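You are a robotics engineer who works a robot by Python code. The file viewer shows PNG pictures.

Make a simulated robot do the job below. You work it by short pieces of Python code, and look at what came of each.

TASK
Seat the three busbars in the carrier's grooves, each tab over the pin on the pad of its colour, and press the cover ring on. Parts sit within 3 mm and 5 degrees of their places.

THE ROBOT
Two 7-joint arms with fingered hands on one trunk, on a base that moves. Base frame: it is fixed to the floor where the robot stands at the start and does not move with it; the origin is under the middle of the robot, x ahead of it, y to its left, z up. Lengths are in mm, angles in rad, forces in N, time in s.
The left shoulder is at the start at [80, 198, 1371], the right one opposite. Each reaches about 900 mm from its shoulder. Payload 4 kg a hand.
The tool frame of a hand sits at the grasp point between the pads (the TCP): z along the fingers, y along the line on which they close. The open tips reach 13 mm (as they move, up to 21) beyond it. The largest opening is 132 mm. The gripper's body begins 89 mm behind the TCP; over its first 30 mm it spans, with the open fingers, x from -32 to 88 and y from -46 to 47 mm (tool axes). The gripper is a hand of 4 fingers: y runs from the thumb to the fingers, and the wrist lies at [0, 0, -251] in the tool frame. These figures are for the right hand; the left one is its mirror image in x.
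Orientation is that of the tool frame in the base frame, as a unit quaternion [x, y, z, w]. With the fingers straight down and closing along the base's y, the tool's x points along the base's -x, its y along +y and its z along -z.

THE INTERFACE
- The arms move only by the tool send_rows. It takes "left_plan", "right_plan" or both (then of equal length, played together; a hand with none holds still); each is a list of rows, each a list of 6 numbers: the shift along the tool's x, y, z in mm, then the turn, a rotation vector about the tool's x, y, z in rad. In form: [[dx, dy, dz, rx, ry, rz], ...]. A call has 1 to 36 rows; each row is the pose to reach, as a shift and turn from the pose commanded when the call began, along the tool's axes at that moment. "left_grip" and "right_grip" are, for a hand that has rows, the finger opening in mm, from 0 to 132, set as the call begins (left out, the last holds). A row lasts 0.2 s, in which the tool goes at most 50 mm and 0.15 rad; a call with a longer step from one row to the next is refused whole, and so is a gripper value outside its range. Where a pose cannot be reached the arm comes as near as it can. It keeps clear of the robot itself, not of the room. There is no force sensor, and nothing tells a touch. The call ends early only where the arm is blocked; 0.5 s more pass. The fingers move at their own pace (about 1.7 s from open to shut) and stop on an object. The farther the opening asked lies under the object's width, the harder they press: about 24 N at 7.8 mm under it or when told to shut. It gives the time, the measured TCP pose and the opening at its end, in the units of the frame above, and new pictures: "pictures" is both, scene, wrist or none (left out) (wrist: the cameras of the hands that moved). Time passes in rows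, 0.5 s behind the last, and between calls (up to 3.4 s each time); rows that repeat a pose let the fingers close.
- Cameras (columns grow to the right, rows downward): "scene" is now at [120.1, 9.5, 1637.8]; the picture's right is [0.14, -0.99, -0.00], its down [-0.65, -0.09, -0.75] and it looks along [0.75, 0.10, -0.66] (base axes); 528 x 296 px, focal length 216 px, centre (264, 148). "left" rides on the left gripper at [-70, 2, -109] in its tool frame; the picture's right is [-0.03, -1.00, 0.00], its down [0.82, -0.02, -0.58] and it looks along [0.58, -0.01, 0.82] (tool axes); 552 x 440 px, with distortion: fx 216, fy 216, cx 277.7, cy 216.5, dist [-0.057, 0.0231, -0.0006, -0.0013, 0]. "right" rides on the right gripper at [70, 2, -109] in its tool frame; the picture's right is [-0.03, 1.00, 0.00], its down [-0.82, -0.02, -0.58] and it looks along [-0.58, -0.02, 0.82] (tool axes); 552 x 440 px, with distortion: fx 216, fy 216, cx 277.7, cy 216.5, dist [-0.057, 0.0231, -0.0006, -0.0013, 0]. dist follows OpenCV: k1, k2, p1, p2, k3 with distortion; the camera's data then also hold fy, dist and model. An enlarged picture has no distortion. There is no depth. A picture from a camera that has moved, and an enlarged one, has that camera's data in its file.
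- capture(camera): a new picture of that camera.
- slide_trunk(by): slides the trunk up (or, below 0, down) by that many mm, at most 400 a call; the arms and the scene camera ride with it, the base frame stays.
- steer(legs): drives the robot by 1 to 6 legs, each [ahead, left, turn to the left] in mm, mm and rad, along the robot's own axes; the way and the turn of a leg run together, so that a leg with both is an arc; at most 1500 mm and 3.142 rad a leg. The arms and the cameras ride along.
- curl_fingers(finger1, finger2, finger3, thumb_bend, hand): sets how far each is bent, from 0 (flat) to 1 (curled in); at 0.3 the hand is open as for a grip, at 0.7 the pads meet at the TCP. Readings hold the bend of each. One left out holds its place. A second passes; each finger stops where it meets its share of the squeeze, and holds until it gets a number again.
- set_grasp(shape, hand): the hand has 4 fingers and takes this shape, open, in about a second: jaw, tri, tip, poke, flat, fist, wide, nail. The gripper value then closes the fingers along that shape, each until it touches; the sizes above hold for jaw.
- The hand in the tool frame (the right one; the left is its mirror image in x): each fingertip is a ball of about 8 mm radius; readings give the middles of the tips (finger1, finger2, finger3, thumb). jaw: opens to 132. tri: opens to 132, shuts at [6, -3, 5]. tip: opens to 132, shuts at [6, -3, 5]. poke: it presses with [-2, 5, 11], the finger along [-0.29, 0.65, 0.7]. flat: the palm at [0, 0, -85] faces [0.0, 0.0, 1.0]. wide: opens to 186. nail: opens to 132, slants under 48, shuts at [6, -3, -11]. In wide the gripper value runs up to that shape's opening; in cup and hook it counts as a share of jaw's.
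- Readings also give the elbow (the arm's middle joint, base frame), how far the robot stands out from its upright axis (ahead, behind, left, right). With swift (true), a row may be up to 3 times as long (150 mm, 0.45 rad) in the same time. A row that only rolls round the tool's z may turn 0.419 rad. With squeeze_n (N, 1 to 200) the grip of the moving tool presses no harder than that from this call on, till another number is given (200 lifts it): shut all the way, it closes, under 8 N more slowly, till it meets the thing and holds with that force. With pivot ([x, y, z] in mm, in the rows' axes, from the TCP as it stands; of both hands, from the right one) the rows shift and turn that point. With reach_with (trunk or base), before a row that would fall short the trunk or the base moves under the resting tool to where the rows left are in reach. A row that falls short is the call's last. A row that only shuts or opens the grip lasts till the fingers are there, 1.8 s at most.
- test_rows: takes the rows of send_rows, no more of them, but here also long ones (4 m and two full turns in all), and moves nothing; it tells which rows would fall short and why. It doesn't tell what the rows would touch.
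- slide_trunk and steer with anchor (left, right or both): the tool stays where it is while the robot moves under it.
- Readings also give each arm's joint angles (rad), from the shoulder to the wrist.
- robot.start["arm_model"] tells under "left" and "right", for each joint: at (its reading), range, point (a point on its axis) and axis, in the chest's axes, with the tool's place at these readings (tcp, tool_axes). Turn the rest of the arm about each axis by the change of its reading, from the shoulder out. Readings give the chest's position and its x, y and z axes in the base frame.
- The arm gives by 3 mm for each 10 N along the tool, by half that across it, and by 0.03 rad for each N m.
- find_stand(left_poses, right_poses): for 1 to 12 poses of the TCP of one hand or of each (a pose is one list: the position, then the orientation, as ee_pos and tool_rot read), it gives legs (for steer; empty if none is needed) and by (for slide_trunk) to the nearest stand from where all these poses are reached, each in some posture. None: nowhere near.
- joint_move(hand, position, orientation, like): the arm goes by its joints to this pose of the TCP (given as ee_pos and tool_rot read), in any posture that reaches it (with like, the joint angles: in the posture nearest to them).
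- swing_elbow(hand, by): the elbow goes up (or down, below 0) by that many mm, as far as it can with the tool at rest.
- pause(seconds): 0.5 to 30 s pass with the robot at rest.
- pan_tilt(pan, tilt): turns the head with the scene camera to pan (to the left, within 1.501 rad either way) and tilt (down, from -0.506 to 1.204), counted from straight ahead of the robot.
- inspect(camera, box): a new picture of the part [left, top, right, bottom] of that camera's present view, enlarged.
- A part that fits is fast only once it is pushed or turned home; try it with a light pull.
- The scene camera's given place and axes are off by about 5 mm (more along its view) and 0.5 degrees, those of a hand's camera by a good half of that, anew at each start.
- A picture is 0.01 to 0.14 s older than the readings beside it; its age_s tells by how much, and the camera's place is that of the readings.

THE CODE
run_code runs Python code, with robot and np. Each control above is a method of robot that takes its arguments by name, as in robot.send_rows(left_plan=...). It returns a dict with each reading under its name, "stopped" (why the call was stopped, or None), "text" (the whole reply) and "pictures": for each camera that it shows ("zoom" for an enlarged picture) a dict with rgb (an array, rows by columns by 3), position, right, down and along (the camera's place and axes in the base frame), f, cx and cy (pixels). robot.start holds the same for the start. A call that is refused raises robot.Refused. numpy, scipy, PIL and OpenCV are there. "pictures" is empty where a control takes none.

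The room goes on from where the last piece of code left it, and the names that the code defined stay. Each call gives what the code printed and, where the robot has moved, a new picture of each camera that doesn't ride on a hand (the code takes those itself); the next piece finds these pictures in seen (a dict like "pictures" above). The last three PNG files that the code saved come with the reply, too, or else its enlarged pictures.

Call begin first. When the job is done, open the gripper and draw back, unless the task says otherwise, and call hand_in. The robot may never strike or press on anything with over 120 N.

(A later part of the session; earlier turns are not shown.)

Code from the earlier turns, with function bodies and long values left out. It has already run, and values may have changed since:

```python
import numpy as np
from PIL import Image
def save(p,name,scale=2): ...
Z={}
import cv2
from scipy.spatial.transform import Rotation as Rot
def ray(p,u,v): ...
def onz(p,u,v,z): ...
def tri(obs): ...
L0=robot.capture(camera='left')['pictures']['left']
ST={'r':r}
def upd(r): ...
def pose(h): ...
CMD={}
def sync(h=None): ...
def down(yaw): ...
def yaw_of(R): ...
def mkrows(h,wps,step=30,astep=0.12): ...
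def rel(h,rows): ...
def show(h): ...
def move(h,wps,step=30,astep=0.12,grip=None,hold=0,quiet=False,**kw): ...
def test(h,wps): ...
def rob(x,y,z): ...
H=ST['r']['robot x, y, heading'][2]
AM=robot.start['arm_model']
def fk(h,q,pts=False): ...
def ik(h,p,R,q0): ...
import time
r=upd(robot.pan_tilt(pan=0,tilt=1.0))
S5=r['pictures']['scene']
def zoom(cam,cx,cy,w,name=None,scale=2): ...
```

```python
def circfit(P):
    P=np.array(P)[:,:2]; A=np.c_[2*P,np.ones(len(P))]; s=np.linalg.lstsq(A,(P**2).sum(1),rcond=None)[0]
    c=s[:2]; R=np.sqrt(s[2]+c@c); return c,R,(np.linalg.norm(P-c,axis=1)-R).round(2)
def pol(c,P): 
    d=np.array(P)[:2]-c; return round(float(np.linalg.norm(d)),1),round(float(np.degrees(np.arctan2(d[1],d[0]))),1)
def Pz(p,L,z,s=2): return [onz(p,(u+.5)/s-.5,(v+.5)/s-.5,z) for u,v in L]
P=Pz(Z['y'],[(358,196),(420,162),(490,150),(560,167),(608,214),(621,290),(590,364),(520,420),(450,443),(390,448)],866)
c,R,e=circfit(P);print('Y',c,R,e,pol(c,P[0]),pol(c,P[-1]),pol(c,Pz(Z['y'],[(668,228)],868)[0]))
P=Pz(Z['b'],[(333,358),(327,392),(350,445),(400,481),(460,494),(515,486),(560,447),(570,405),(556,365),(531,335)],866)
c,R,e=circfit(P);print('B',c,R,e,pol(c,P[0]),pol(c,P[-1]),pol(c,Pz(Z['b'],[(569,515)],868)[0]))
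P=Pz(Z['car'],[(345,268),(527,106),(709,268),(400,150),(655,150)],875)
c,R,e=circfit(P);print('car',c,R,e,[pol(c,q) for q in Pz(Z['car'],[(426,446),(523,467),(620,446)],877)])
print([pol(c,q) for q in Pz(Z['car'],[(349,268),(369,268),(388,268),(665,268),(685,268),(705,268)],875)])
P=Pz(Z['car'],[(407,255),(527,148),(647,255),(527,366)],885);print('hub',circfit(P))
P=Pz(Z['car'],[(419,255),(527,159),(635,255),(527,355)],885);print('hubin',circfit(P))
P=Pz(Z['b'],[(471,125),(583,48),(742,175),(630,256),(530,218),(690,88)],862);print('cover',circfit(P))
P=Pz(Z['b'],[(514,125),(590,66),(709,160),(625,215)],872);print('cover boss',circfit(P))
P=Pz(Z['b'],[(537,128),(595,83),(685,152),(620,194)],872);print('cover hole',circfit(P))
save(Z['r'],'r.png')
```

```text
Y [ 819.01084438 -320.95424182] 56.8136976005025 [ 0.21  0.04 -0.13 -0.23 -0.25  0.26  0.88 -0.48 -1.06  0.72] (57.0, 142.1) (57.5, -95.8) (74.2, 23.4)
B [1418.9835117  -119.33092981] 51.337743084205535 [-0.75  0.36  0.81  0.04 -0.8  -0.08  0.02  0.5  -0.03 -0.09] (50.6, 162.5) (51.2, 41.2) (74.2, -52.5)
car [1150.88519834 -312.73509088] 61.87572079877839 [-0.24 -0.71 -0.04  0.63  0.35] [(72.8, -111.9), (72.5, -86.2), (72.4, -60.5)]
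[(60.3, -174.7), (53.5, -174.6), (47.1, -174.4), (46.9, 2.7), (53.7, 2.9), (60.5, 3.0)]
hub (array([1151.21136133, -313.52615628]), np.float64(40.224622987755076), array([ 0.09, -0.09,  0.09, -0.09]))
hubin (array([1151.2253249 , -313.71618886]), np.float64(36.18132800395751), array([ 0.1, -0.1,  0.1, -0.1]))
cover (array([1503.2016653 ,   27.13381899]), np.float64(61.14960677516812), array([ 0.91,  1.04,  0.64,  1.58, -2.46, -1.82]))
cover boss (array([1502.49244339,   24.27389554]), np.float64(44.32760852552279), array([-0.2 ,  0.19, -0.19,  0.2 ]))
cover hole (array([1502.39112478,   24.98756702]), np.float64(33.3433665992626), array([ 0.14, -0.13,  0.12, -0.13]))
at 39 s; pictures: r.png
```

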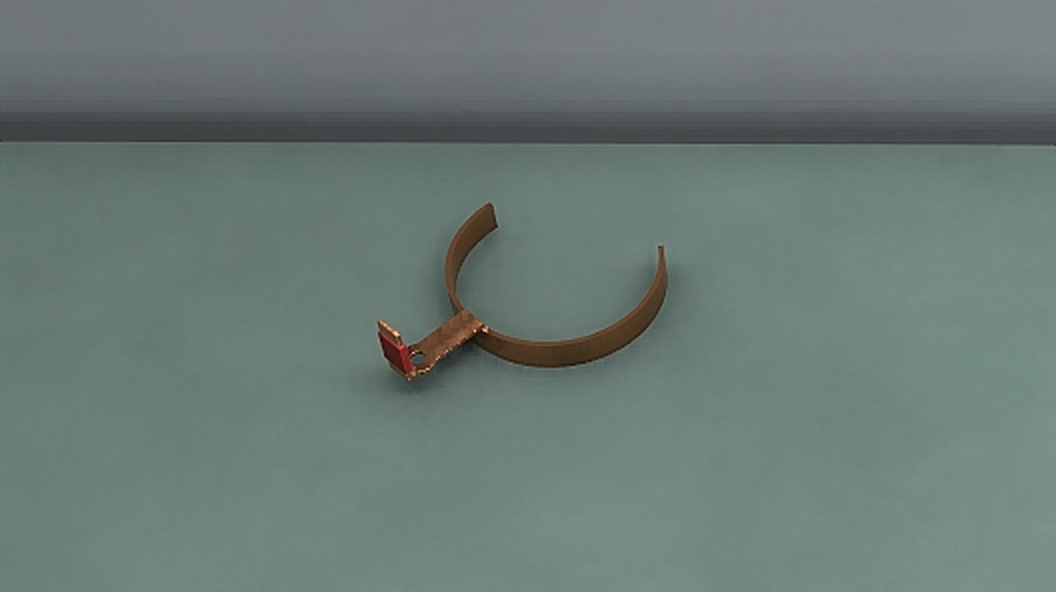

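```python
P=Pz(Z['r'],[(489,204),(458,235),(446,268),(453,300),(500,335),(560,344),(620,324),(656,285),(661,247)],866)
c,R,e=circfit(P);print('R',c,R,e,pol(c,P[0]),pol(c,P[-1]),pol(c,Pz(Z['r'],[(418,358)],868)[0]))
def torob(p):
    X,Y,H=ST['r']['robot x, y, heading']; d=np.array(p[:2])-[X,Y]; return np.array([d[0]*np.cos(H)+d[1]*np.sin(H),-d[0]*np.sin(H)+d[1]*np.cos(H)]).round(0)
print('edge',torob(onz(S5,260,221,850)),'panel',torob(onz(S5,260,99,850)))
for n,q in dict(Y=(819,-321),B=(1419,-119),R=c,C=(1502,25),car=(1151,-313)).items(): print(n,torob(q))
rng=np.random.default_rng(0)
def sols(h,p,R,n=10):
    lo,hi=np.array(AM[h]['range']).T; out=[]
    for i in range(n):
        q,e=ik(h,np.array(p,float),R,rng.uniform(lo,hi))
        if e<1: out.append((round(float(np.min(np.minimum(q-lo,hi-q))),2),q.round(2).tolist()))
    return sorted(out,reverse=True)
for h,p,y in [('left',(330,0,-530),np.pi),('right',(330,0,-530),0),('left',(330,0,-430),np.pi),('right',(330,0,-430),0)]:
    print(h,p); [print('  ',s) for s in sols(h,p,down(y),14)[:5]]
```

```text
R [960.70264951  48.90155061] 45.23946666136257 [ 0.19 -0.25  0.16  0.33 -0.8   0.26  0.34  0.08 -0.32] (45.4, 137.2) (44.9, 15.0) (74.2, -128.9)
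edge [310.  16.] panel [942.  23.]
Y [497. 350.]
B [ 655. -263.]
R [855. 182.]
C [ 793. -356.]
car [481.  18.]
left (330, 0, -530)
   (0.55, [-0.67, -0.61, 1.09, 1.17, 0.68, -2.04, -0.22])
   (0.52, [-0.67, -0.21, 0.31, 1.74, 2.27, 2.34, 1.37])
   (0.15, [-0.67, -0.78, 1.5, 0.77, 0.57, -1.81, -0.33])
   (0.03, [-0.67, -0.82, 1.63, 0.63, 0.53, -1.73, -0.37])
right (330, 0, -530)
   (0.51, [-0.66, -0.64, 1.15, 1.13, 0.67, -2.01, -0.25])
   (0.48, [-0.66, -0.11, 0.1, 1.88, 0.9, -2.39, -0.01])
   (0.48, [-0.66, -0.12, 0.13, 1.86, 2.25, 2.38, 1.34])
   (0.48, [-0.66, -0.47, 0.81, 1.41, 2.39, 2.17, 1.47])
   (0.47, [-0.66, -0.1, 0.09, 1.88, 2.24, 2.39, 1.33])
left (330, 0, -430)
   (0.15, [-0.67, -0.5, 1.0, 1.52, 1.16, -2.71, 0.26])
   (0.13, [-0.67, -0.81, 1.53, 1.09, 0.84, -2.29, -0.07])
   (0.1, [-0.67, -0.82, 1.55, 1.07, 0.82, -2.27, -0.08])
   (0.04, [-0.67, -0.85, 1.62, 1.01, 2.35, 2.22, 1.45])
   (0.02, [-0.67, -0.43, 0.87, 1.61, 1.28, -2.84, 0.37])
right (330, 0, -430)
   (0.32, [-0.66, -0.62, 1.19, 1.38, 2.13, 2.54, 1.21])
   (0.2, [-0.66, -0.54, 1.05, 1.49, 1.12, -2.66, 0.2])
   (0.17, [-0.66, -0.52, 1.01, 1.52, 1.15, -2.7, 0.24])
   (0.08, [-0.66, -0.46, 0.92, 1.59, 1.23, -2.79, 0.32])
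   (0.08, [-0.66, -0.46, 0.92, 1.58, 1.23, -2.78, 0.31])
at 39 s; pictures: none, as the robot has not moved
```

```python
def P7(p,R): return [float(x) for x in list(p)+list(R.as_quat())]
D=np.radians
Lp=[P7((819,-321,865),down(D(23.4))),P7((819,-321,960),down(D(23.4))),P7((961,49,865),down(D(-104))),P7((961,49,960),down(D(-104))),P7((1151,-313,880),down(D(-86))),P7((1151,-313,980),down(D(-86)))]
Rp=[P7((1419,-119,865),down(D(102))),P7((1419,-119,960),down(D(102))),P7((1502,25,865),down(D(94))),P7((1502,25,960),down(D(94))),P7((1151,-313,880),down(D(94))),P7((1151,-313,980),down(D(94)))]
r=robot.find_stand(left_poses=Lp,right_poses=Rp); print(r['text'])
for h,p,y in [('left',(290,0,-550),np.pi),('left',(290,0,-450),np.pi),('left',(665,182,-565),np.pi-0.3),('left',(665,182,-480),np.pi-0.3),('left',(307,350,-565),D(-70.6)),('right',(603,-356,-565),0)]:
    print(h,p); [print('  ',s) for s in sols(h,p,down(y),10)[:4]]
```

```text
legs: [[300.0, -75.0, 0.0]]
by: 0.0
left (290, 0, -550)
   (0.62, [-0.75, -0.53, 0.74, 1.49, 0.72, -2.1, -0.1])
   (0.47, [-0.75, -0.16, 0.02, 1.95, 2.31, 2.29, 1.49])
   (0.44, [-0.75, -0.52, 0.71, 1.51, 2.42, 2.11, 1.6])
   (0.37, [-0.75, -0.67, 1.01, 1.28, 2.49, 1.98, 1.67])
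left (290, 0, -450)
   (0.2, [-0.75, -0.54, 0.86, 1.68, 1.12, -2.66, 0.3])
   (0.07, [-0.75, -0.45, 0.7, 1.79, 1.23, -2.79, 0.41])
   (0.06, [-0.75, -0.99, 1.6, 1.12, 2.4, 2.14, 1.58])
   (0.02, [-0.75, -0.42, 0.64, 1.83, 1.86, 2.84, 1.05])
left (665, 182, -565)
left (665, 182, -480)
   (0.31, [-0.03, 0.88, 0.03, 0.62, 2.55, 1.85, 0.71])
   (0.28, [-0.03, 0.97, -0.17, 0.75, 0.6, -1.88, -1.24])
   (0.26, [-0.03, 0.82, 0.31, 0.3, 0.53, -1.73, -1.31])
   (0.05, [-0.03, 0.86, 0.39, 0.08, 0.48, -1.61, -1.36])
left (307, 350, -565)
   (0.7, [0.58, -0.33, 0.25, 1.82, 0.75, -2.16, 0.51])
   (0.54, [0.58, -0.61, 0.78, 1.47, 0.66, -2.0, 0.42])
   (0.53, [0.58, -0.24, 0.08, 1.92, 0.77, -2.19, 0.53])
   (0.4, [0.58, -0.56, 0.69, 1.53, 2.46, 2.04, 2.22])
right (603, -356, -565)
   (0.49, [0.3, 0.73, 0.09, 0.53, 0.48, -1.61, -1.39])
   (0.43, [0.3, 0.77, -0.03, 0.62, 0.49, -1.64, -1.37])
   (0.34, [0.3, 0.7, 0.22, 0.37, 0.46, -1.55, -1.41])
   (0.22, [0.3, 0.87, -0.24, 0.75, 0.5, -1.66, -1.37])
at 39 s; pictures: scene
```

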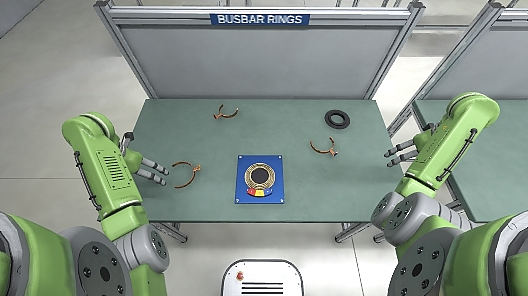

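```python
H=ST['r']['robot x, y, heading'][2]
def jm(h,p,R,like):
    r=upd(robot.joint_move(hand=h,position=[float(x) for x in p],orientation=[float(x) for x in R.as_quat()],like=like))
    CMD[h]=(np.array(p,float),R); show(h); return r
jm('right',rob(420,-420,1010),down(H),[0.55,-0.45,1.35,1.0,2.26,2.36,-0.1])
p=rob(400,400,1010)
move('left',[(p,down(H+a)) for a in np.linspace(0,D(289.4),6)],astep=0.14)
r=upd(robot.steer(legs=[[90,0,0]])); sync(); print(r['text'])
S6=r['pictures']['scene']
```

```text
right t 42.5 p [1607.9 -328.9  998. ] yaw 1.648 z [ 0.028  0.036 -0.999] w 131.6 err [ 15.3  13.1 -12. ] aerr [ 0.036 -0.028  0.006] q [0.597, 0.536, -0.482, 2.059, 1.82, 2.882, -0.351] stop None
left t 52.0 p [ 773.1 -418.3 1011.5] yaw 0.413 z [-0.002 -0.002 -1.   ] w 132.0 err [-3.1  2.8  1.5] aerr [-0.002  0.002  0.002] q [0.565, -0.309, 1.016, 1.297, 2.021, 2.665, 1.798] stop None
t: 54.0
left_ee_pos: [767.7, -331.6, 1012.2]
left_tool_rot: [-0.206, 0.979, 0.001, -0.001]
left_gripper_width: 132.0
left_shape: jaw
left_bend: [0.3, 0.3, 0.3, 0.3]
left_fingertips: [[-17.4, 73.7, 5.0], [17.7, 73.8, 4.8], [17.2, -73.8, 5.8], [-17.9, -74.2, 5.4]]
left_joint angles: [0.567, -0.314, 1.018, 1.3, 2.021, 2.667, 1.794]
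left_elbow: [944.3, -568.6, 1172.6]
right_ee_pos: [1595.5, -243.5, 1000.2]
right_tool_rot: [0.734, -0.679, -0.005, -0.03]
right_gripper_width: 131.6
right_shape: jaw
right_bend: [0.3, 0.3, 0.3, 0.3]
right_fingertips: [[17.5, 74.0, 5.7], [-18.1, 74.3, 4.6], [-18.2, -74.1, 5.1], [18.2, -73.5, 5.0]]
right_joint angles: [0.597, 0.52, -0.483, 2.089, 1.82, 2.885, -0.351]
right_elbow: [1453.6, -497.1, 1119.5]
trunk travel left (down, up): [-842.0, -2.0]
robot x, y, heading: [1198.4, -701.0, 1.647]
stands out: [486.0, 275.0, 453.0, 517.0]
chest position: [1196.1, -699.3, 1432.9]
chest axes: [[-0.0733, 0.9973, -0.0008], [-0.9973, -0.0733, 0.0003], [0.0002, 0.0008, 1.0]]
head pan, tilt: [0.002, 1.002]
at 54 s; pictures: scene
```

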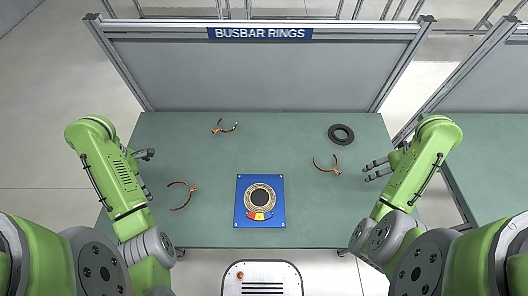

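```python
zc=zoom('scene',260,200,88,'car')
YP=H-np.pi
move('left',[((900,-325,990),down(D(-10))),((1151,-313,975),down(YP))])
def cap(h,name=None,scale=2):
    r=robot.capture(camera=h); p=r['pictures'][h]
    if name: save(p,name+'.png',scale)
    return p
pl=cap('left','l')
print({k:(v if k!='rgb' else v.shape) for k,v in pl.items()})
```

```text
left t 58.4 p [1150.4 -311.5  978.7] yaw -1.496 z [ 0.001 -0.001 -1.   ] w 132.0 err [-0.6  1.5  3.7] aerr [-0.001 -0.001  0.003] q [-0.525, -0.442, 1.08, 1.25, 2.218, 2.419, 1.171] stop None
{'position': array([1156.2, -380.5, 1087.1]), 'right': array([-0.9952, -0.0987,  0.0014]), 'down': array([-0.0799,  0.8132,  0.5764]), 'along': array([-0.058 ,  0.5735, -0.8171]), 'f': 216.0, 'cx': 277.7, 'cy': 216.5, 'fy': 216.0, 'dist': array([-0.057 ,  0.0231, -0.0006, -0.0013,  0.    ]), 'model': 'radial', 'age_s': 0.03, 'rgb': (440, 552, 3)}
at 58 s; pictures: scene, car.png, l.png
```

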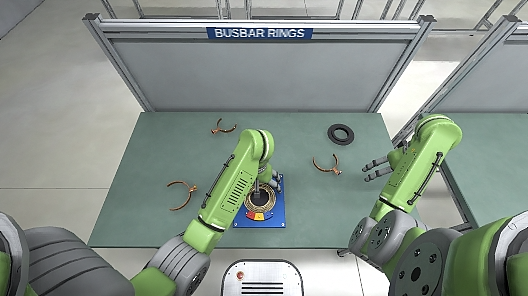

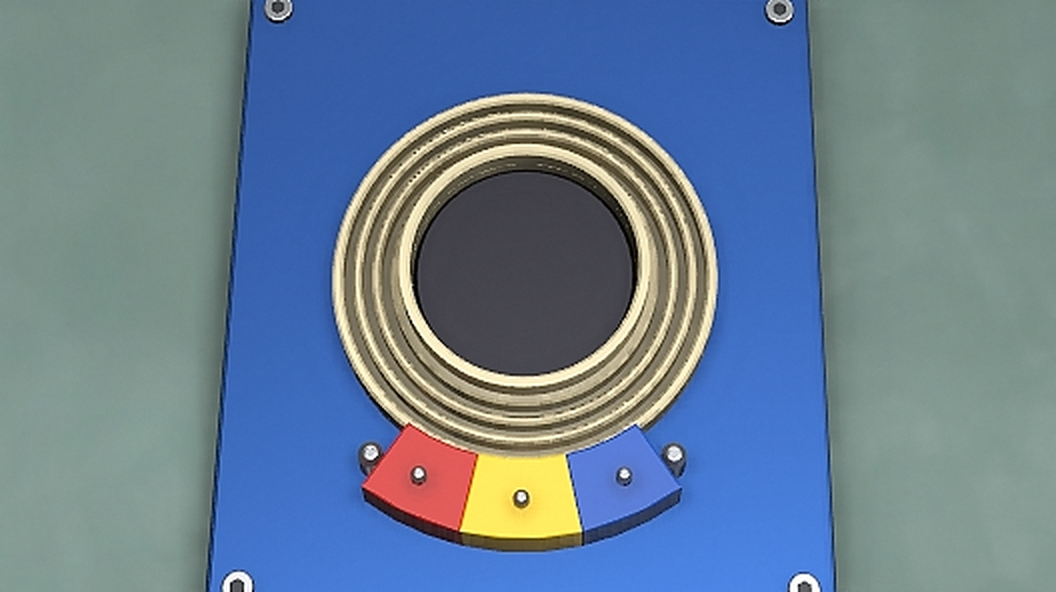

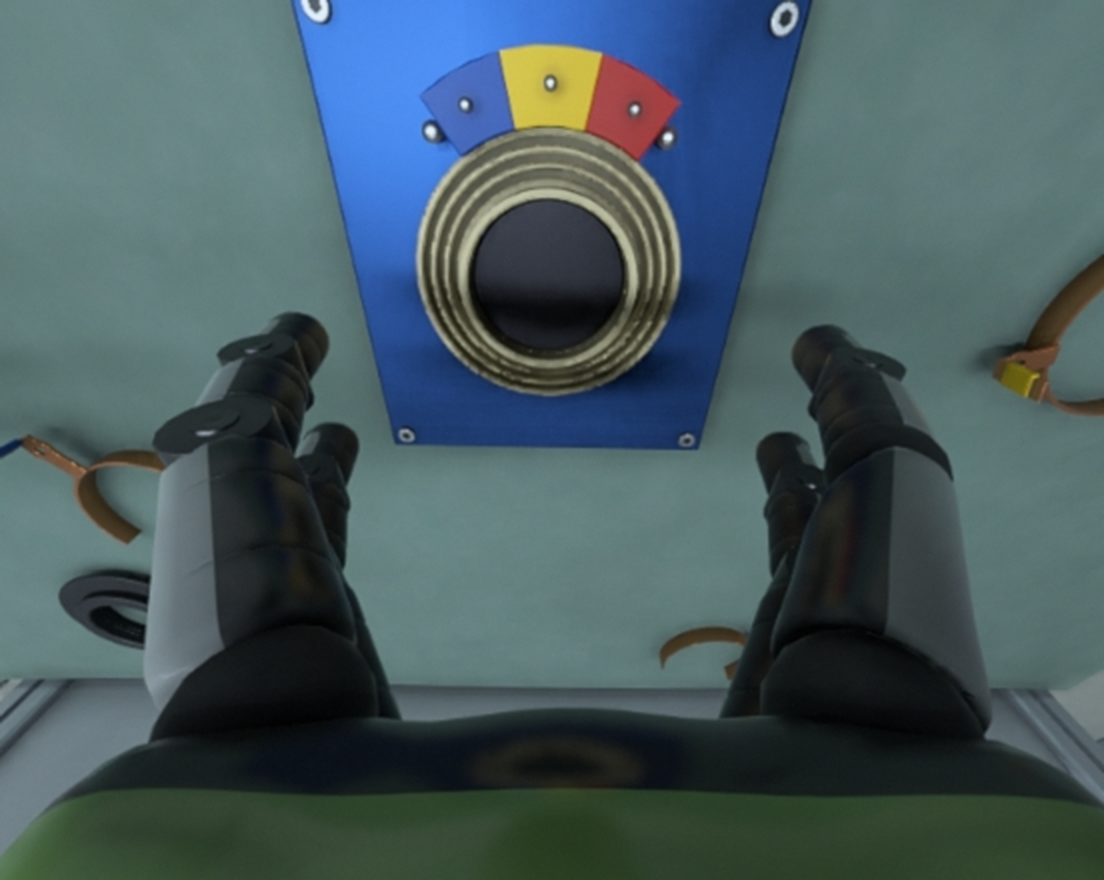

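```python
def go(h,p,R,corr=1,**kw):
    sync(h); move(h,[(p,R)],quiet=True,**kw)
    for i in range(corr):
        pm,Rm=pose(h)
        if np.linalg.norm(pm-np.array(p))<0.35 and (Rm.inv()*R).magnitude()<0.0025: break
        sync(h); move(h,[(p,R)],quiet=True,hold=1)
    show(h); return ST['r']
go('left',(1151,-325,925),down(YP))
pl=cap('left','l')
z1=zoom('left',276,130,220,'z1'); z2=zoom('left',276,85,92,'z2')
print({k:(v if k!='rgb' else v.shape) for k,v in z2.items()})
```

```text
left t 59.7 p [1149.5 -324.5  922.4] yaw -1.506 z [-0.002  0.004 -1.   ] w 132.0 err [-1.5  0.5 -2.6] aerr [ 0.004  0.002 -0.007] q [-0.546, -0.426, 0.899, 1.309, 2.347, 2.222, 1.316] stop None
{'position': array([1157.4, -393.9, 1031.9]), 'right': array([-0.996 , -0.0891,  0.0022]), 'down': array([-0.0712,  0.8103,  0.5816]), 'along': array([-0.0536,  0.5792, -0.8135]), 'f': 1238.1, 'cx': 284.6, 'cy': 991.2, 'age_s': 0.026, 'rgb': (443, 552, 3)}
at 60 s; pictures: scene, l.png, z1.png, z2.png
```

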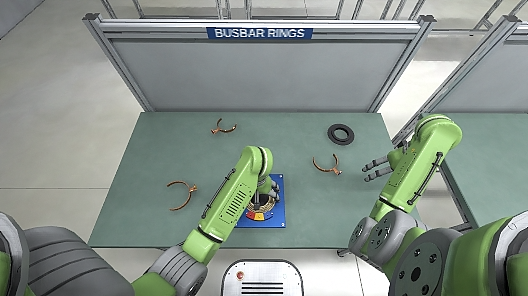

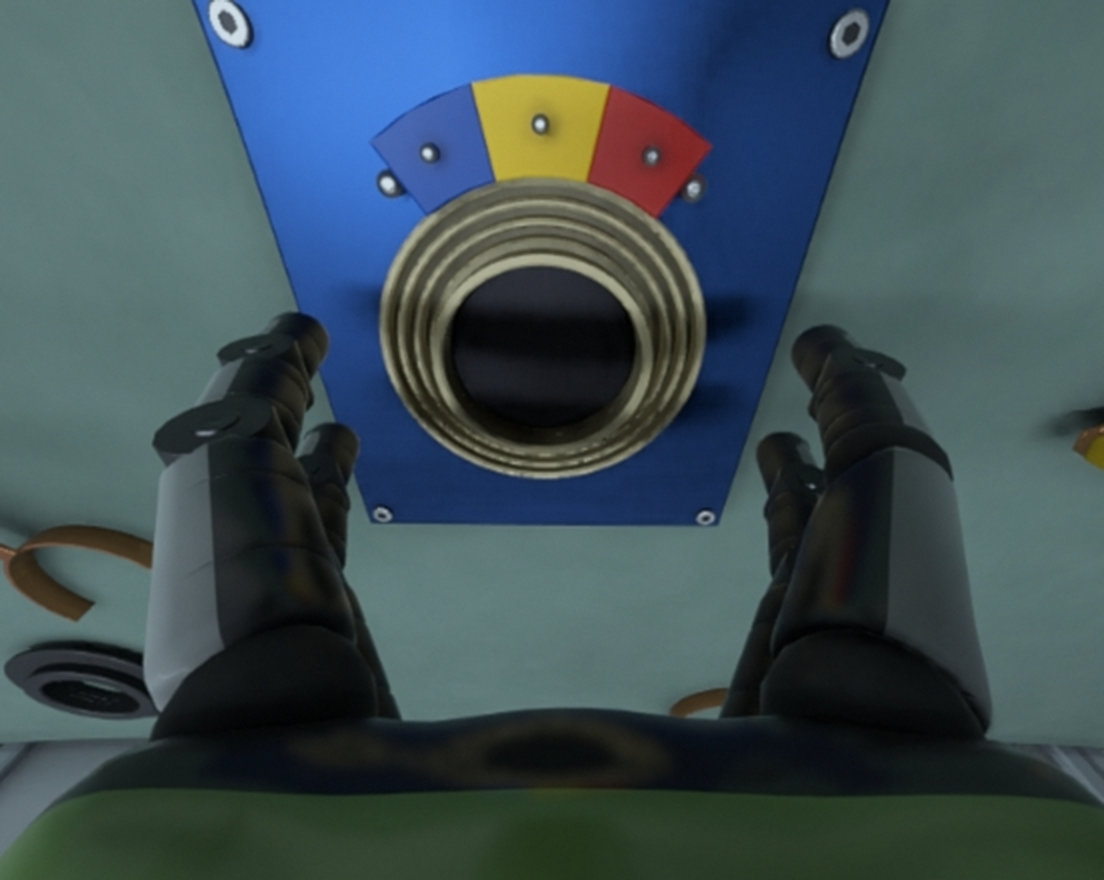

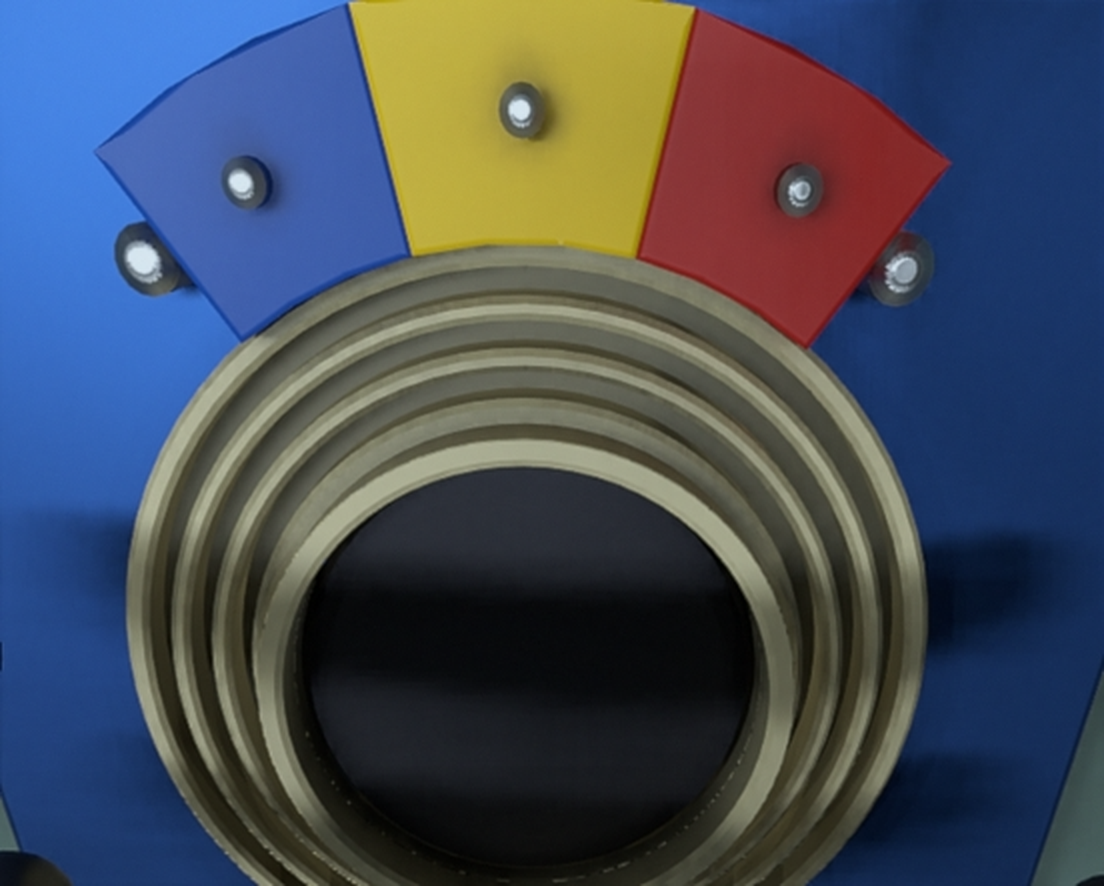

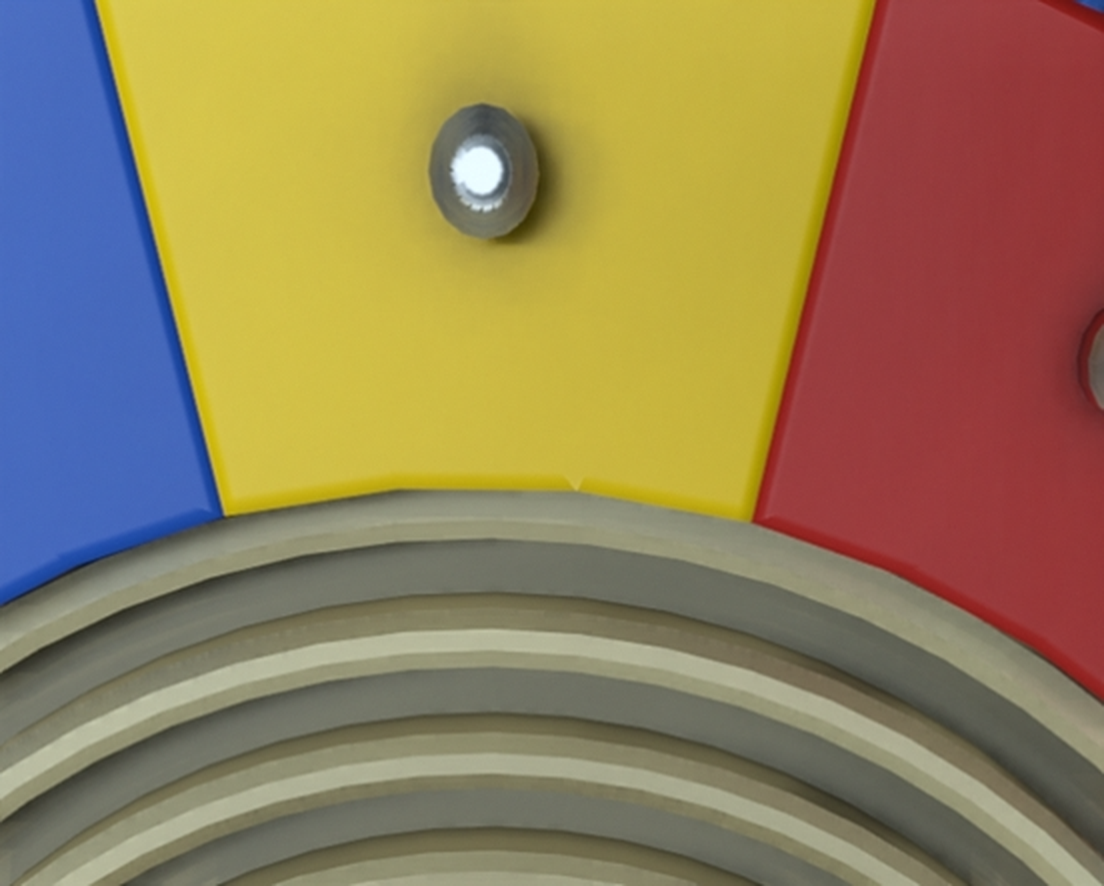

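```python
def rd(h,s=0.5):
    upd(robot.pause(seconds=s)); show(h)
rd('left'); rd('left')
for d in [(0,0,15),(10,0,0),(1,0,0),(1,0,0),(-1,0,0),(0,0,-1)]:
    p,R=CMD['left']; move('left',[(p+d,R)],step=10); rd('left')
print(ST['r']['text'])
```

```text
left t 60.2 p [1149.5 -324.5  922.4] yaw -1.506 z [-0.002  0.004 -1.   ] w 132.0 err [-1.5  0.5 -2.6] aerr [ 0.004  0.002 -0.007] q [-0.546, -0.426, 0.899, 1.309, 2.347, 2.222, 1.316] stop None
left t 60.7 p [1149.5 -324.5  922.4] yaw -1.506 z [-0.002  0.004 -1.   ] w 132.0 err [-1.5  0.5 -2.6] aerr [ 0.004  0.002 -0.007] q [-0.546, -0.426, 0.899, 1.309, 2.346, 2.222, 1.316] stop None
left t 61.5 p [1150.6 -324.3  938. ] yaw -1.506 z [-0.002  0.004 -1.   ] w 132.0 err [-0.4  0.7 -2. ] aerr [ 0.004  0.002 -0.007] q [-0.545, -0.442, 0.942, 1.316, 2.311, 2.279, 1.279] stop None
left t 62.0 p [1150.7 -324.2  938.1] yaw -1.506 z [-0.002  0.004 -1.   ] w 132.0 err [-0.3  0.8 -1.9] aerr [ 0.004  0.002 -0.007] q [-0.546, -0.442, 0.942, 1.316, 2.309, 2.281, 1.278] stop None
left t 62.7 p [1160.5 -324.7  939.3] yaw -1.506 z [-0.004  0.004 -1.   ] w 132.0 err [-0.5  0.3 -0.7] aerr [ 0.004  0.004 -0.007] q [-0.572, -0.422, 0.937, 1.304, 2.306, 2.285, 1.302] stop None
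left t 63.2 p [1160.1 -324.7  939.4] yaw -1.506 z [-0.002  0.004 -1.   ] w 132.0 err [-0.9  0.3 -0.6] aerr [ 0.004  0.002 -0.007] q [-0.572, -0.422, 0.937, 1.306, 2.306, 2.285, 1.302] stop None
left t 63.6 p [1161.  -323.9  939.8] yaw -1.506 z [-0.002  0.004 -1.   ] w 132.0 err [-1.   1.1 -0.2] aerr [ 0.004  0.002 -0.007] q [-0.572, -0.417, 0.935, 1.3, 2.306, 2.286, 1.302] stop None
left t 64.1 p [1161.  -323.9  939.8] yaw -1.506 z [-0.002  0.004 -1.   ] w 132.0 err [-1.   1.1 -0.2] aerr [ 0.004  0.002 -0.007] q [-0.572, -0.417, 0.935, 1.3, 2.306, 2.286, 1.302] stop None
left t 64.6 p [1161.6 -323.6  939.2] yaw -1.506 z [-0.002  0.004 -1.   ] w 132.0 err [-1.4  1.4 -0.8] aerr [ 0.004  0.002 -0.007] q [-0.574, -0.414, 0.934, 1.299, 2.307, 2.285, 1.306] stop None
left t 65.1 p [1161.6 -323.6  939.3] yaw -1.506 z [-0.002  0.004 -1.   ] w 132.0 err [-1.4  1.4 -0.7] aerr [ 0.004  0.002 -0.007] q [-0.574, -0.414, 0.934, 1.299, 2.307, 2.285, 1.306] stop None
left t 65.8 p [1161.5 -324.2  938.7] yaw -1.506 z [-0.002  0.004 -1.   ] w 132.0 err [-0.5  0.8 -1.3] aerr [ 0.004  0.002 -0.007] q [-0.572, -0.417, 0.932, 1.302, 2.307, 2.283, 1.304] stop None
left t 66.3 p [1161.5 -324.2  939.1] yaw -1.506 z [-0.002  0.004 -1.   ] w 132.0 err [-0.5  0.8 -0.9] aerr [ 0.004  0.002 -0.007] q [-0.572, -0.417, 0.934, 1.302, 2.307, 2.285, 1.302] stop None
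left t 66.9 p [1161.  -324.5  938.1] yaw -1.506 z [-0.002  0.004 -1.   ] w 132.0 err [-1.   0.5 -0.9] aerr [ 0.004  0.002 -0.007] q [-0.574, -0.414, 0.93, 1.3, 2.309, 2.281, 1.307] stop None
left t 67.4 p [1160.5 -324.6  937.8] yaw -1.506 z [-0.002  0.004 -1.   ] w 132.0 err [-1.5  0.4 -1.2] aerr [ 0.004  0.002 -0.007] q [-0.574, -0.415, 0.929, 1.3, 2.311, 2.279, 1.307] stop None
t: 67.4
left_ee_pos: [1160.5, -324.6, 937.8]
left_tool_rot: [0.684, 0.73, 0.001, -0.002]
left_gripper_width: 132.0
left_shape: jaw
left_bend: [0.3, 0.3, 0.3, 0.3]
left_fingertips: [[-17.4, 73.7, 5.0], [17.7, 73.8, 4.8], [17.2, -73.8, 5.8], [-17.9, -74.2, 5.4]]
left_joint angles: [-0.574, -0.415, 0.929, 1.3, 2.311, 2.279, 1.307]
left_elbow: [1016.9, -598.0, 1151.4]
right_ee_pos: [1598.7, -239.2, 999.1]
right_tool_rot: [0.735, -0.678, -0.004, -0.029]
right_gripper_width: 131.6
right_shape: jaw
right_bend: [0.3, 0.3, 0.3, 0.3]
right_fingertips: [[17.5, 74.0, 5.7], [-18.1, 74.3, 4.6], [-18.2, -74.1, 5.1], [18.2, -73.5, 5.0]]
right_joint angles: [0.593, 0.524, -0.482, 2.082, 1.82, 2.882, -0.346]
right_elbow: [1449.3, -494.6, 1119.4]
trunk travel left (down, up): [-842.0, -2.0]
robot x, y, heading: [1198.4, -701.1, 1.647]
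stands out: [474.0, 275.0, 312.0, 518.0]
chest position: [1197.2, -697.7, 1434.0]
chest axes: [[-0.0733, 0.9973, -0.0017], [-0.9973, -0.0733, 0.001], [0.0009, 0.0018, 1.0]]
head pan, tilt: [0.002, 1.002]
at 67 s; pictures: scene
```

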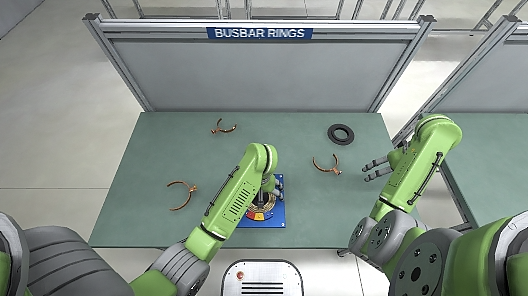

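```python
def camR(p):
    M=np.array([p['right'],p['down'],p['along']],float).T; u,s,vt=np.linalg.svd(M); return u@vt
CAL={'left':np.zeros(6),'right':np.zeros(6),'scene':np.zeros(6)}
def campose(p,cal=None):
    if 'fix' in p and cal is None: return p['fix']
    c=CAL[p.get('cam','scene')] if cal is None else cal
    R=camR(p); return np.array(p['position'],float)+R@c[:3],R@cv2.Rodrigues(np.array(c[3:],float))[0]
def proj(p,X,cal=None,cp=None):
    o,R=campose(p,cal) if cp is None else cp
    Xc=(np.atleast_2d(X)-o)@R; x=Xc[:,0]/Xc[:,2]; y=Xc[:,1]/Xc[:,2]
    if 'dist' in p:
        k1,k2,p1,p2,k3=p['dist']; r2=x*x+y*y; k=1+k1*r2+k2*r2*r2
        x,y=x*k+2*p1*x*y+p2*(r2+2*x*x), y*k+p1*(r2+2*y*y)+2*p2*x*y
    return np.c_[p['f']*x+p['cx'],p['f']*y+p['cy']]
def ray(p,u,v):
    o,R=campose(p)
    if 'dist' in p:
        K=np.array([[p['f'],0,p['cx']],[0,p['f'],p['cy']],[0,0,1.]])
        x,y=cv2.undistortPointsIter(np.array([[[u,v]]],float),K,np.array(p['dist'],float),None,None,(3,50,1e-9))[0,0]
    else: x=(u-p['cx'])/p['f']; y=(v-p['cy'])/p['f']
    d=R@[x,y,1]; return o,d/np.linalg.norm(d)
def cap(h,name=None,scale=2):
    p=robot.capture(camera=h)['pictures'][h]; p['cam']=h
    if name: save(p,name+'.png',scale)
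    return p
def zoom(cam,cx,cy,w,name=None,scale=2):
    W,Hh=(528,296) if cam=='scene' else (552,440); ar=Hh/W
    cx=np.clip(cx,w/2,W-w/2); cy=np.clip(cy,w*ar/2,Hh-w*ar/2)
    p=robot.inspect(camera=cam,box=[float(cx-w/2),float(cy-w*ar/2),float(cx+w/2),float(cy+w*ar/2)])['pictures']['zoom']; p['cam']=cam
    if name: save(p,name+'.png',scale)
    return p
def zoomat(p,X,w=92,name=None):
    u,v=proj(p,X)[0]; return zoom(p['cam'],u,v,w,name)
def ortho(ps,c,z,half,res=0.2,cp=None):
    if isinstance(ps,dict): ps=[ps]
    n=int(round(2*half/res))+1; g=np.linspace(-half,half,n); X,Y=np.meshgrid(c[0]+g,c[1]-g)
    P=np.c_[X.ravel(),Y.ravel(),np.full(X.size,z)]; out=np.zeros((n,n,3),np.uint8)
    for p in ps:
        uv=proj(p,P,cp=cp).astype(np.float32).reshape(n,n,2); h,w=p['rgb'].shape[:2]
        im=cv2.remap(p['rgb'],uv[...,0],uv[...,1],cv2.INTER_CUBIC)
        m=(uv[...,0]>2)&(uv[...,0]<w-3)&(uv[...,1]>2)&(uv[...,1]<h-3); out[m]=im[m]
    return out
pl=cap('left'); t0=time.time()
zz=[zoom('left',276,160,300)]; print(time.time()-t0)
Image.fromarray(ortho([pl]+zz,(1150,-320),875,130,0.25)).save('o.png')
pl0=pl
```

```text
0.8669800758361816
at 67 s; pictures: o.png
```

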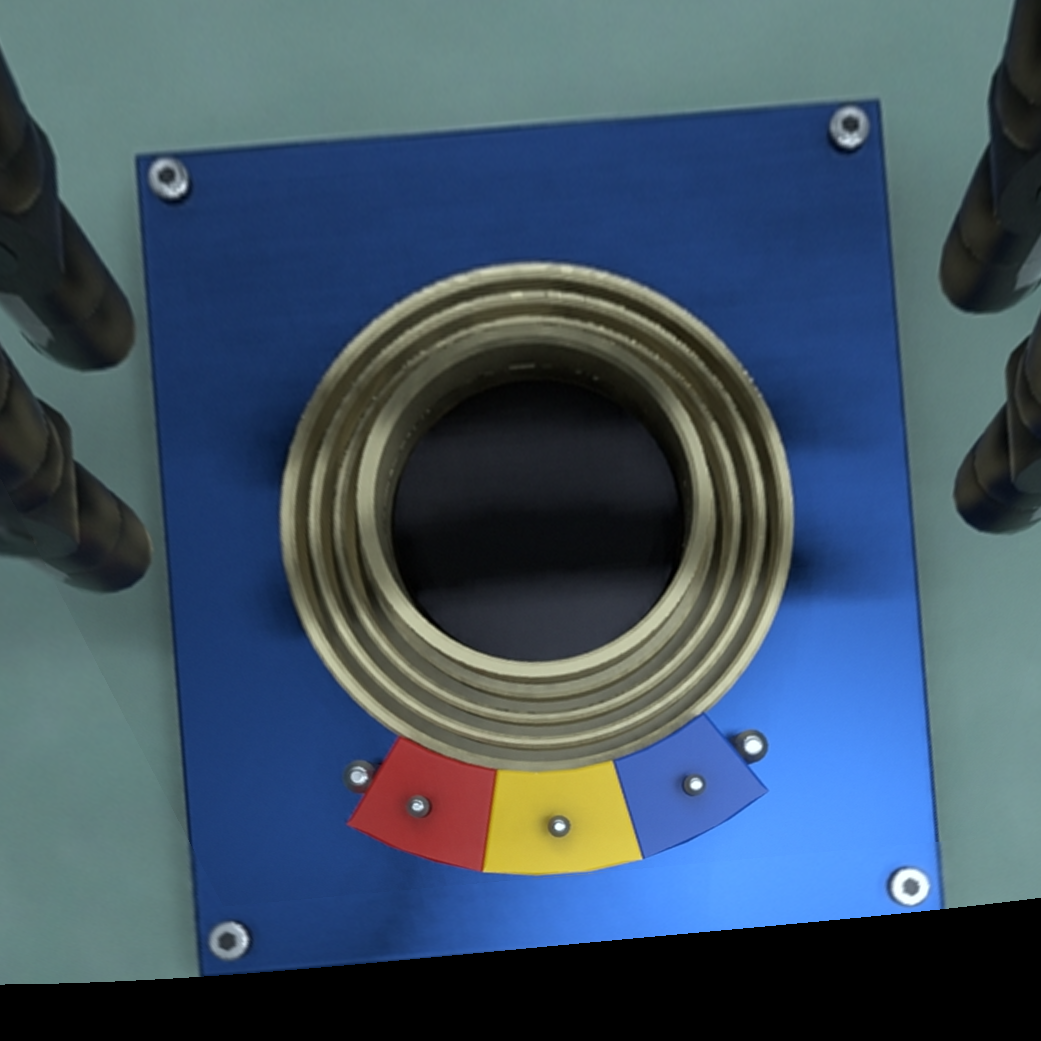

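```python
def o2w(u,v,z0,z,p=pl0):
    X=np.array([1020+0.25*u,-190-0.25*v,z0]); o,_=campose(p); return o+(X-o)*(z-o[2])/(z0-o[2])
F={}
for n,(u,v,z) in dict(s0=(169,178,862),s1=(849,127,862),s2=(909,886,862),s3=(230,941,862),pr=(418,805,884),py=(559,826,884),pb=(694,784,884),qa=(359,775,880),qb=(752,745,880),c0=(497,769,876),c1=(614,760,876),c2=(483,871,876),c3=(642,858,876)).items(): F[n]=o2w(u,v,875,z)
def grab(h):
    p=cap(h); zs={}
    for k,X in dict(s0=F['s0'],s1=F['s1'],s2=F['s2'],s3=F['s3'],A=(F['pr']+F['c0'])/2,B=(F['pb']+F['c1'])/2).items():
        u,v=proj(p,X)[0]
        if 8<u<544 and 8<v<340: zs[k]=zoom(h,u,v,92)
    zs['W']=zoomat(p,(1154,-320,878),240)
    return dict(p=p,zs=zs,pose=pose(h))
VL=[grab('left')]
def tl(yaw,rx=0,ry=0): return down(yaw)*Rot.from_rotvec([rx,ry,0])
for p,R in [((1154,-325,960),tl(YP+0.7)),((1154,-320,950),tl(YP+1.5)),((1154,-340,960),tl(YP-0.7)),((1154,-320,950),tl(YP-1.3)),((1154,-380,935),tl(YP)),((1110,-350,935),tl(YP)),((1200,-350,935),tl(YP))]:
    go('left',p,R,corr=0); VL.append(grab('left'))
```

```text
left t 68.9 p [1154.9 -325.2  960.2] yaw -0.795 z [-0.001  0.003 -1.   ] w 132.0 err [ 0.9 -0.2  0.2] aerr [0.003 0.001 0.004] q [-0.557, -0.415, 0.93, 1.375, 2.218, 2.414, 1.908] stop None
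left t 70.7 p [1154.3 -319.4  950.8] yaw -0.000 z [ 0.    -0.006 -1.   ] w 132.0 err [0.3 0.6 0.8] aerr [-0.006 -0.    -0.001] q [-0.545, -0.304, 0.745, 1.463, 2.189, 2.463, 2.66] stop None
left t 74.9 p [1154.2 -341.9  957.8] yaw -2.204 z [ 0.  0. -1.] w 132.0 err [ 0.2 -1.9 -2.2] aerr [-0.    -0.    -0.005] q [-0.576, -0.571, 1.131, 1.264, 2.3, 2.3, 0.6] stop None
left t 76.3 p [1153.1 -318.8  952.2] yaw -2.798 z [ 0.  0. -1.] w 132.0 err [-0.9  1.2  2.2] aerr [0.    0.    0.001] q [-0.541, -0.538, 1.204, 1.101, 2.363, 2.203, 0.033] stop None
left t 79.0 p [1154.8 -380.2  933.3] yaw -1.493 z [-0.     0.006 -1.   ] w 132.0 err [ 0.8 -0.2 -1.7] aerr [0.006 0.    0.006] q [-0.642, -0.609, 0.956, 1.457, 2.323, 2.26, 1.4] stop None
left t 79.9 p [1110.2 -350.2  934.7] yaw -1.499 z [ 0.002 -0.007 -1.   ] w 132.0 err [ 0.2 -0.2 -0.3] aerr [-0.007 -0.002 -0.   ] q [-0.461, -0.597, 0.981, 1.415, 2.327, 2.267, 1.213] stop None
left t 81.0 p [1198.9 -347.6  935.2] yaw -1.503 z [-0.007  0.004 -1.   ] w 132.0 err [-1.1  2.4  0.2] aerr [ 0.004  0.007 -0.004] q [-0.703, -0.429, 0.955, 1.276, 2.321, 2.257, 1.452] stop None
at 81 s; pictures: scene, 132_zoom.png, 133_zoom.png, 134_zoom.png
```

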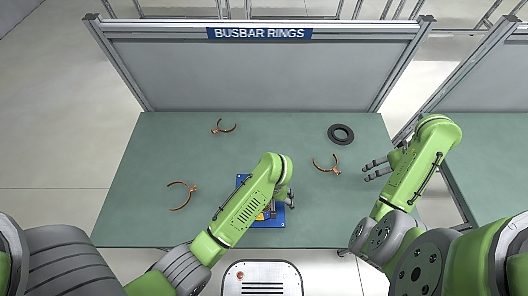

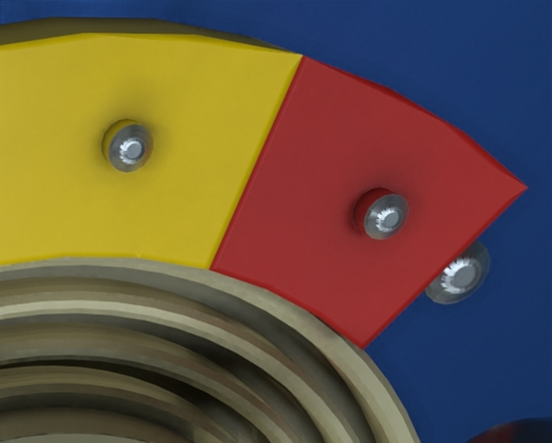

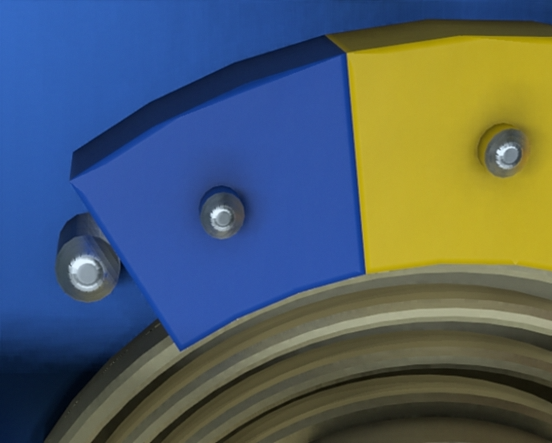

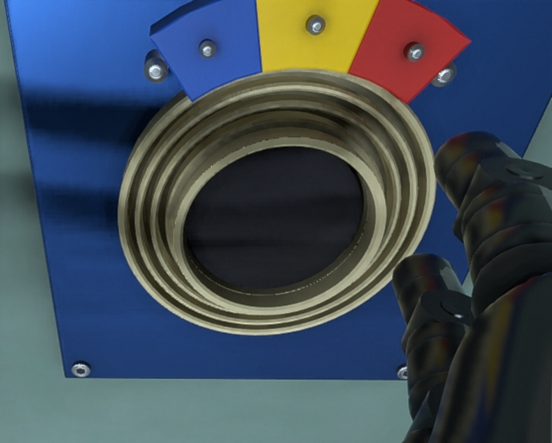

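```python
for p,R in [((1154,-350,945),tl(YP,0,0.35)),((1154,-330,935),tl(YP,0,-0.22)),((1154,-340,955),tl(YP,0.28,0.15)),((1154,-340,955),tl(YP,-0.28,0.15))]:
    go('left',p,R,corr=0); VL.append(grab('left'))
go('left',(1154,-335,950),down(YP),corr=0); VL.append(grab('left'))
def best(V,X):
    b=None
    for k,z in V['zs'].items():
        u,v=proj(z,X)[0]; h,w=z['rgb'].shape[:2]; m=min(u,v,w-u,h-v)
        s=(m>25)*z['f']*10+m
        if m>10 and (b is None or s>b[0]): b=(s,z)
    return None if b is None else b[1]
def sheet(VV,half=8,res=0.2,name='o.png'):
    n=int(round(2*half/res))+1; rows=[]
    for V in VV:
        row=[]
        for k,X in F.items():
            z=best(V,X); im=np.zeros((n,n,3),np.uint8) if z is None else ortho(z,X,X[2],half,res)
            im[n//2,n//2-3:n//2+4]=(255,0,255); im[n//2-3:n//2+4,n//2]=(255,0,255); row.append(im)
        rows.append(np.hstack(row))
    Image.fromarray(np.vstack(rows)).save(name)
sheet(VL)
```

```text
left t 82.7 p [1155.  -352.1  944.3] yaw -1.498 z [-0.021  0.337 -0.941] w 132.0 err [ 1.  -2.1 -0.7] aerr [-0.006 -0.004  0.   ] q [-0.773, -0.7, 0.848, 1.663, 2.3, 1.89, 1.71] stop None
left t 84.0 p [1154.  -328.7  935.8] yaw -1.498 z [ 0.019 -0.216 -0.976] w 132.0 err [0.  1.3 0.8] aerr [ 0.002 -0.003  0.001] q [-0.483, -0.326, 1.025, 1.038, 2.281, 2.484, 1.11] stop None
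left t 85.3 p [1153.3 -341.4  956.1] yaw -1.473 z [-0.286  0.13  -0.949] w 132.0 err [-0.7 -1.4  1.1] aerr [0.004 0.    0.003] q [-0.805, -0.49, 1.063, 1.222, 1.916, 2.393, 1.389] stop None
left t 86.9 p [1155.5 -341.   954.9] yaw -1.528 z [ 0.269  0.162 -0.949] w 132.0 err [ 1.5 -1.  -0.1] aerr [-0.002 -0.004 -0.008] q [-0.431, -0.663, 0.869, 1.646, 2.702, 1.95, 1.388] stop None
left t 88.0 p [1153.7 -334.7  949.2] yaw -1.493 z [-0.004  0.001 -1.   ] w 132.0 err [-0.3  0.3 -0.8] aerr [0.001 0.004 0.006] q [-0.567, -0.497, 1.016, 1.316, 2.283, 2.316, 1.29] stop None
at 88 s; pictures: scene, o.png
```

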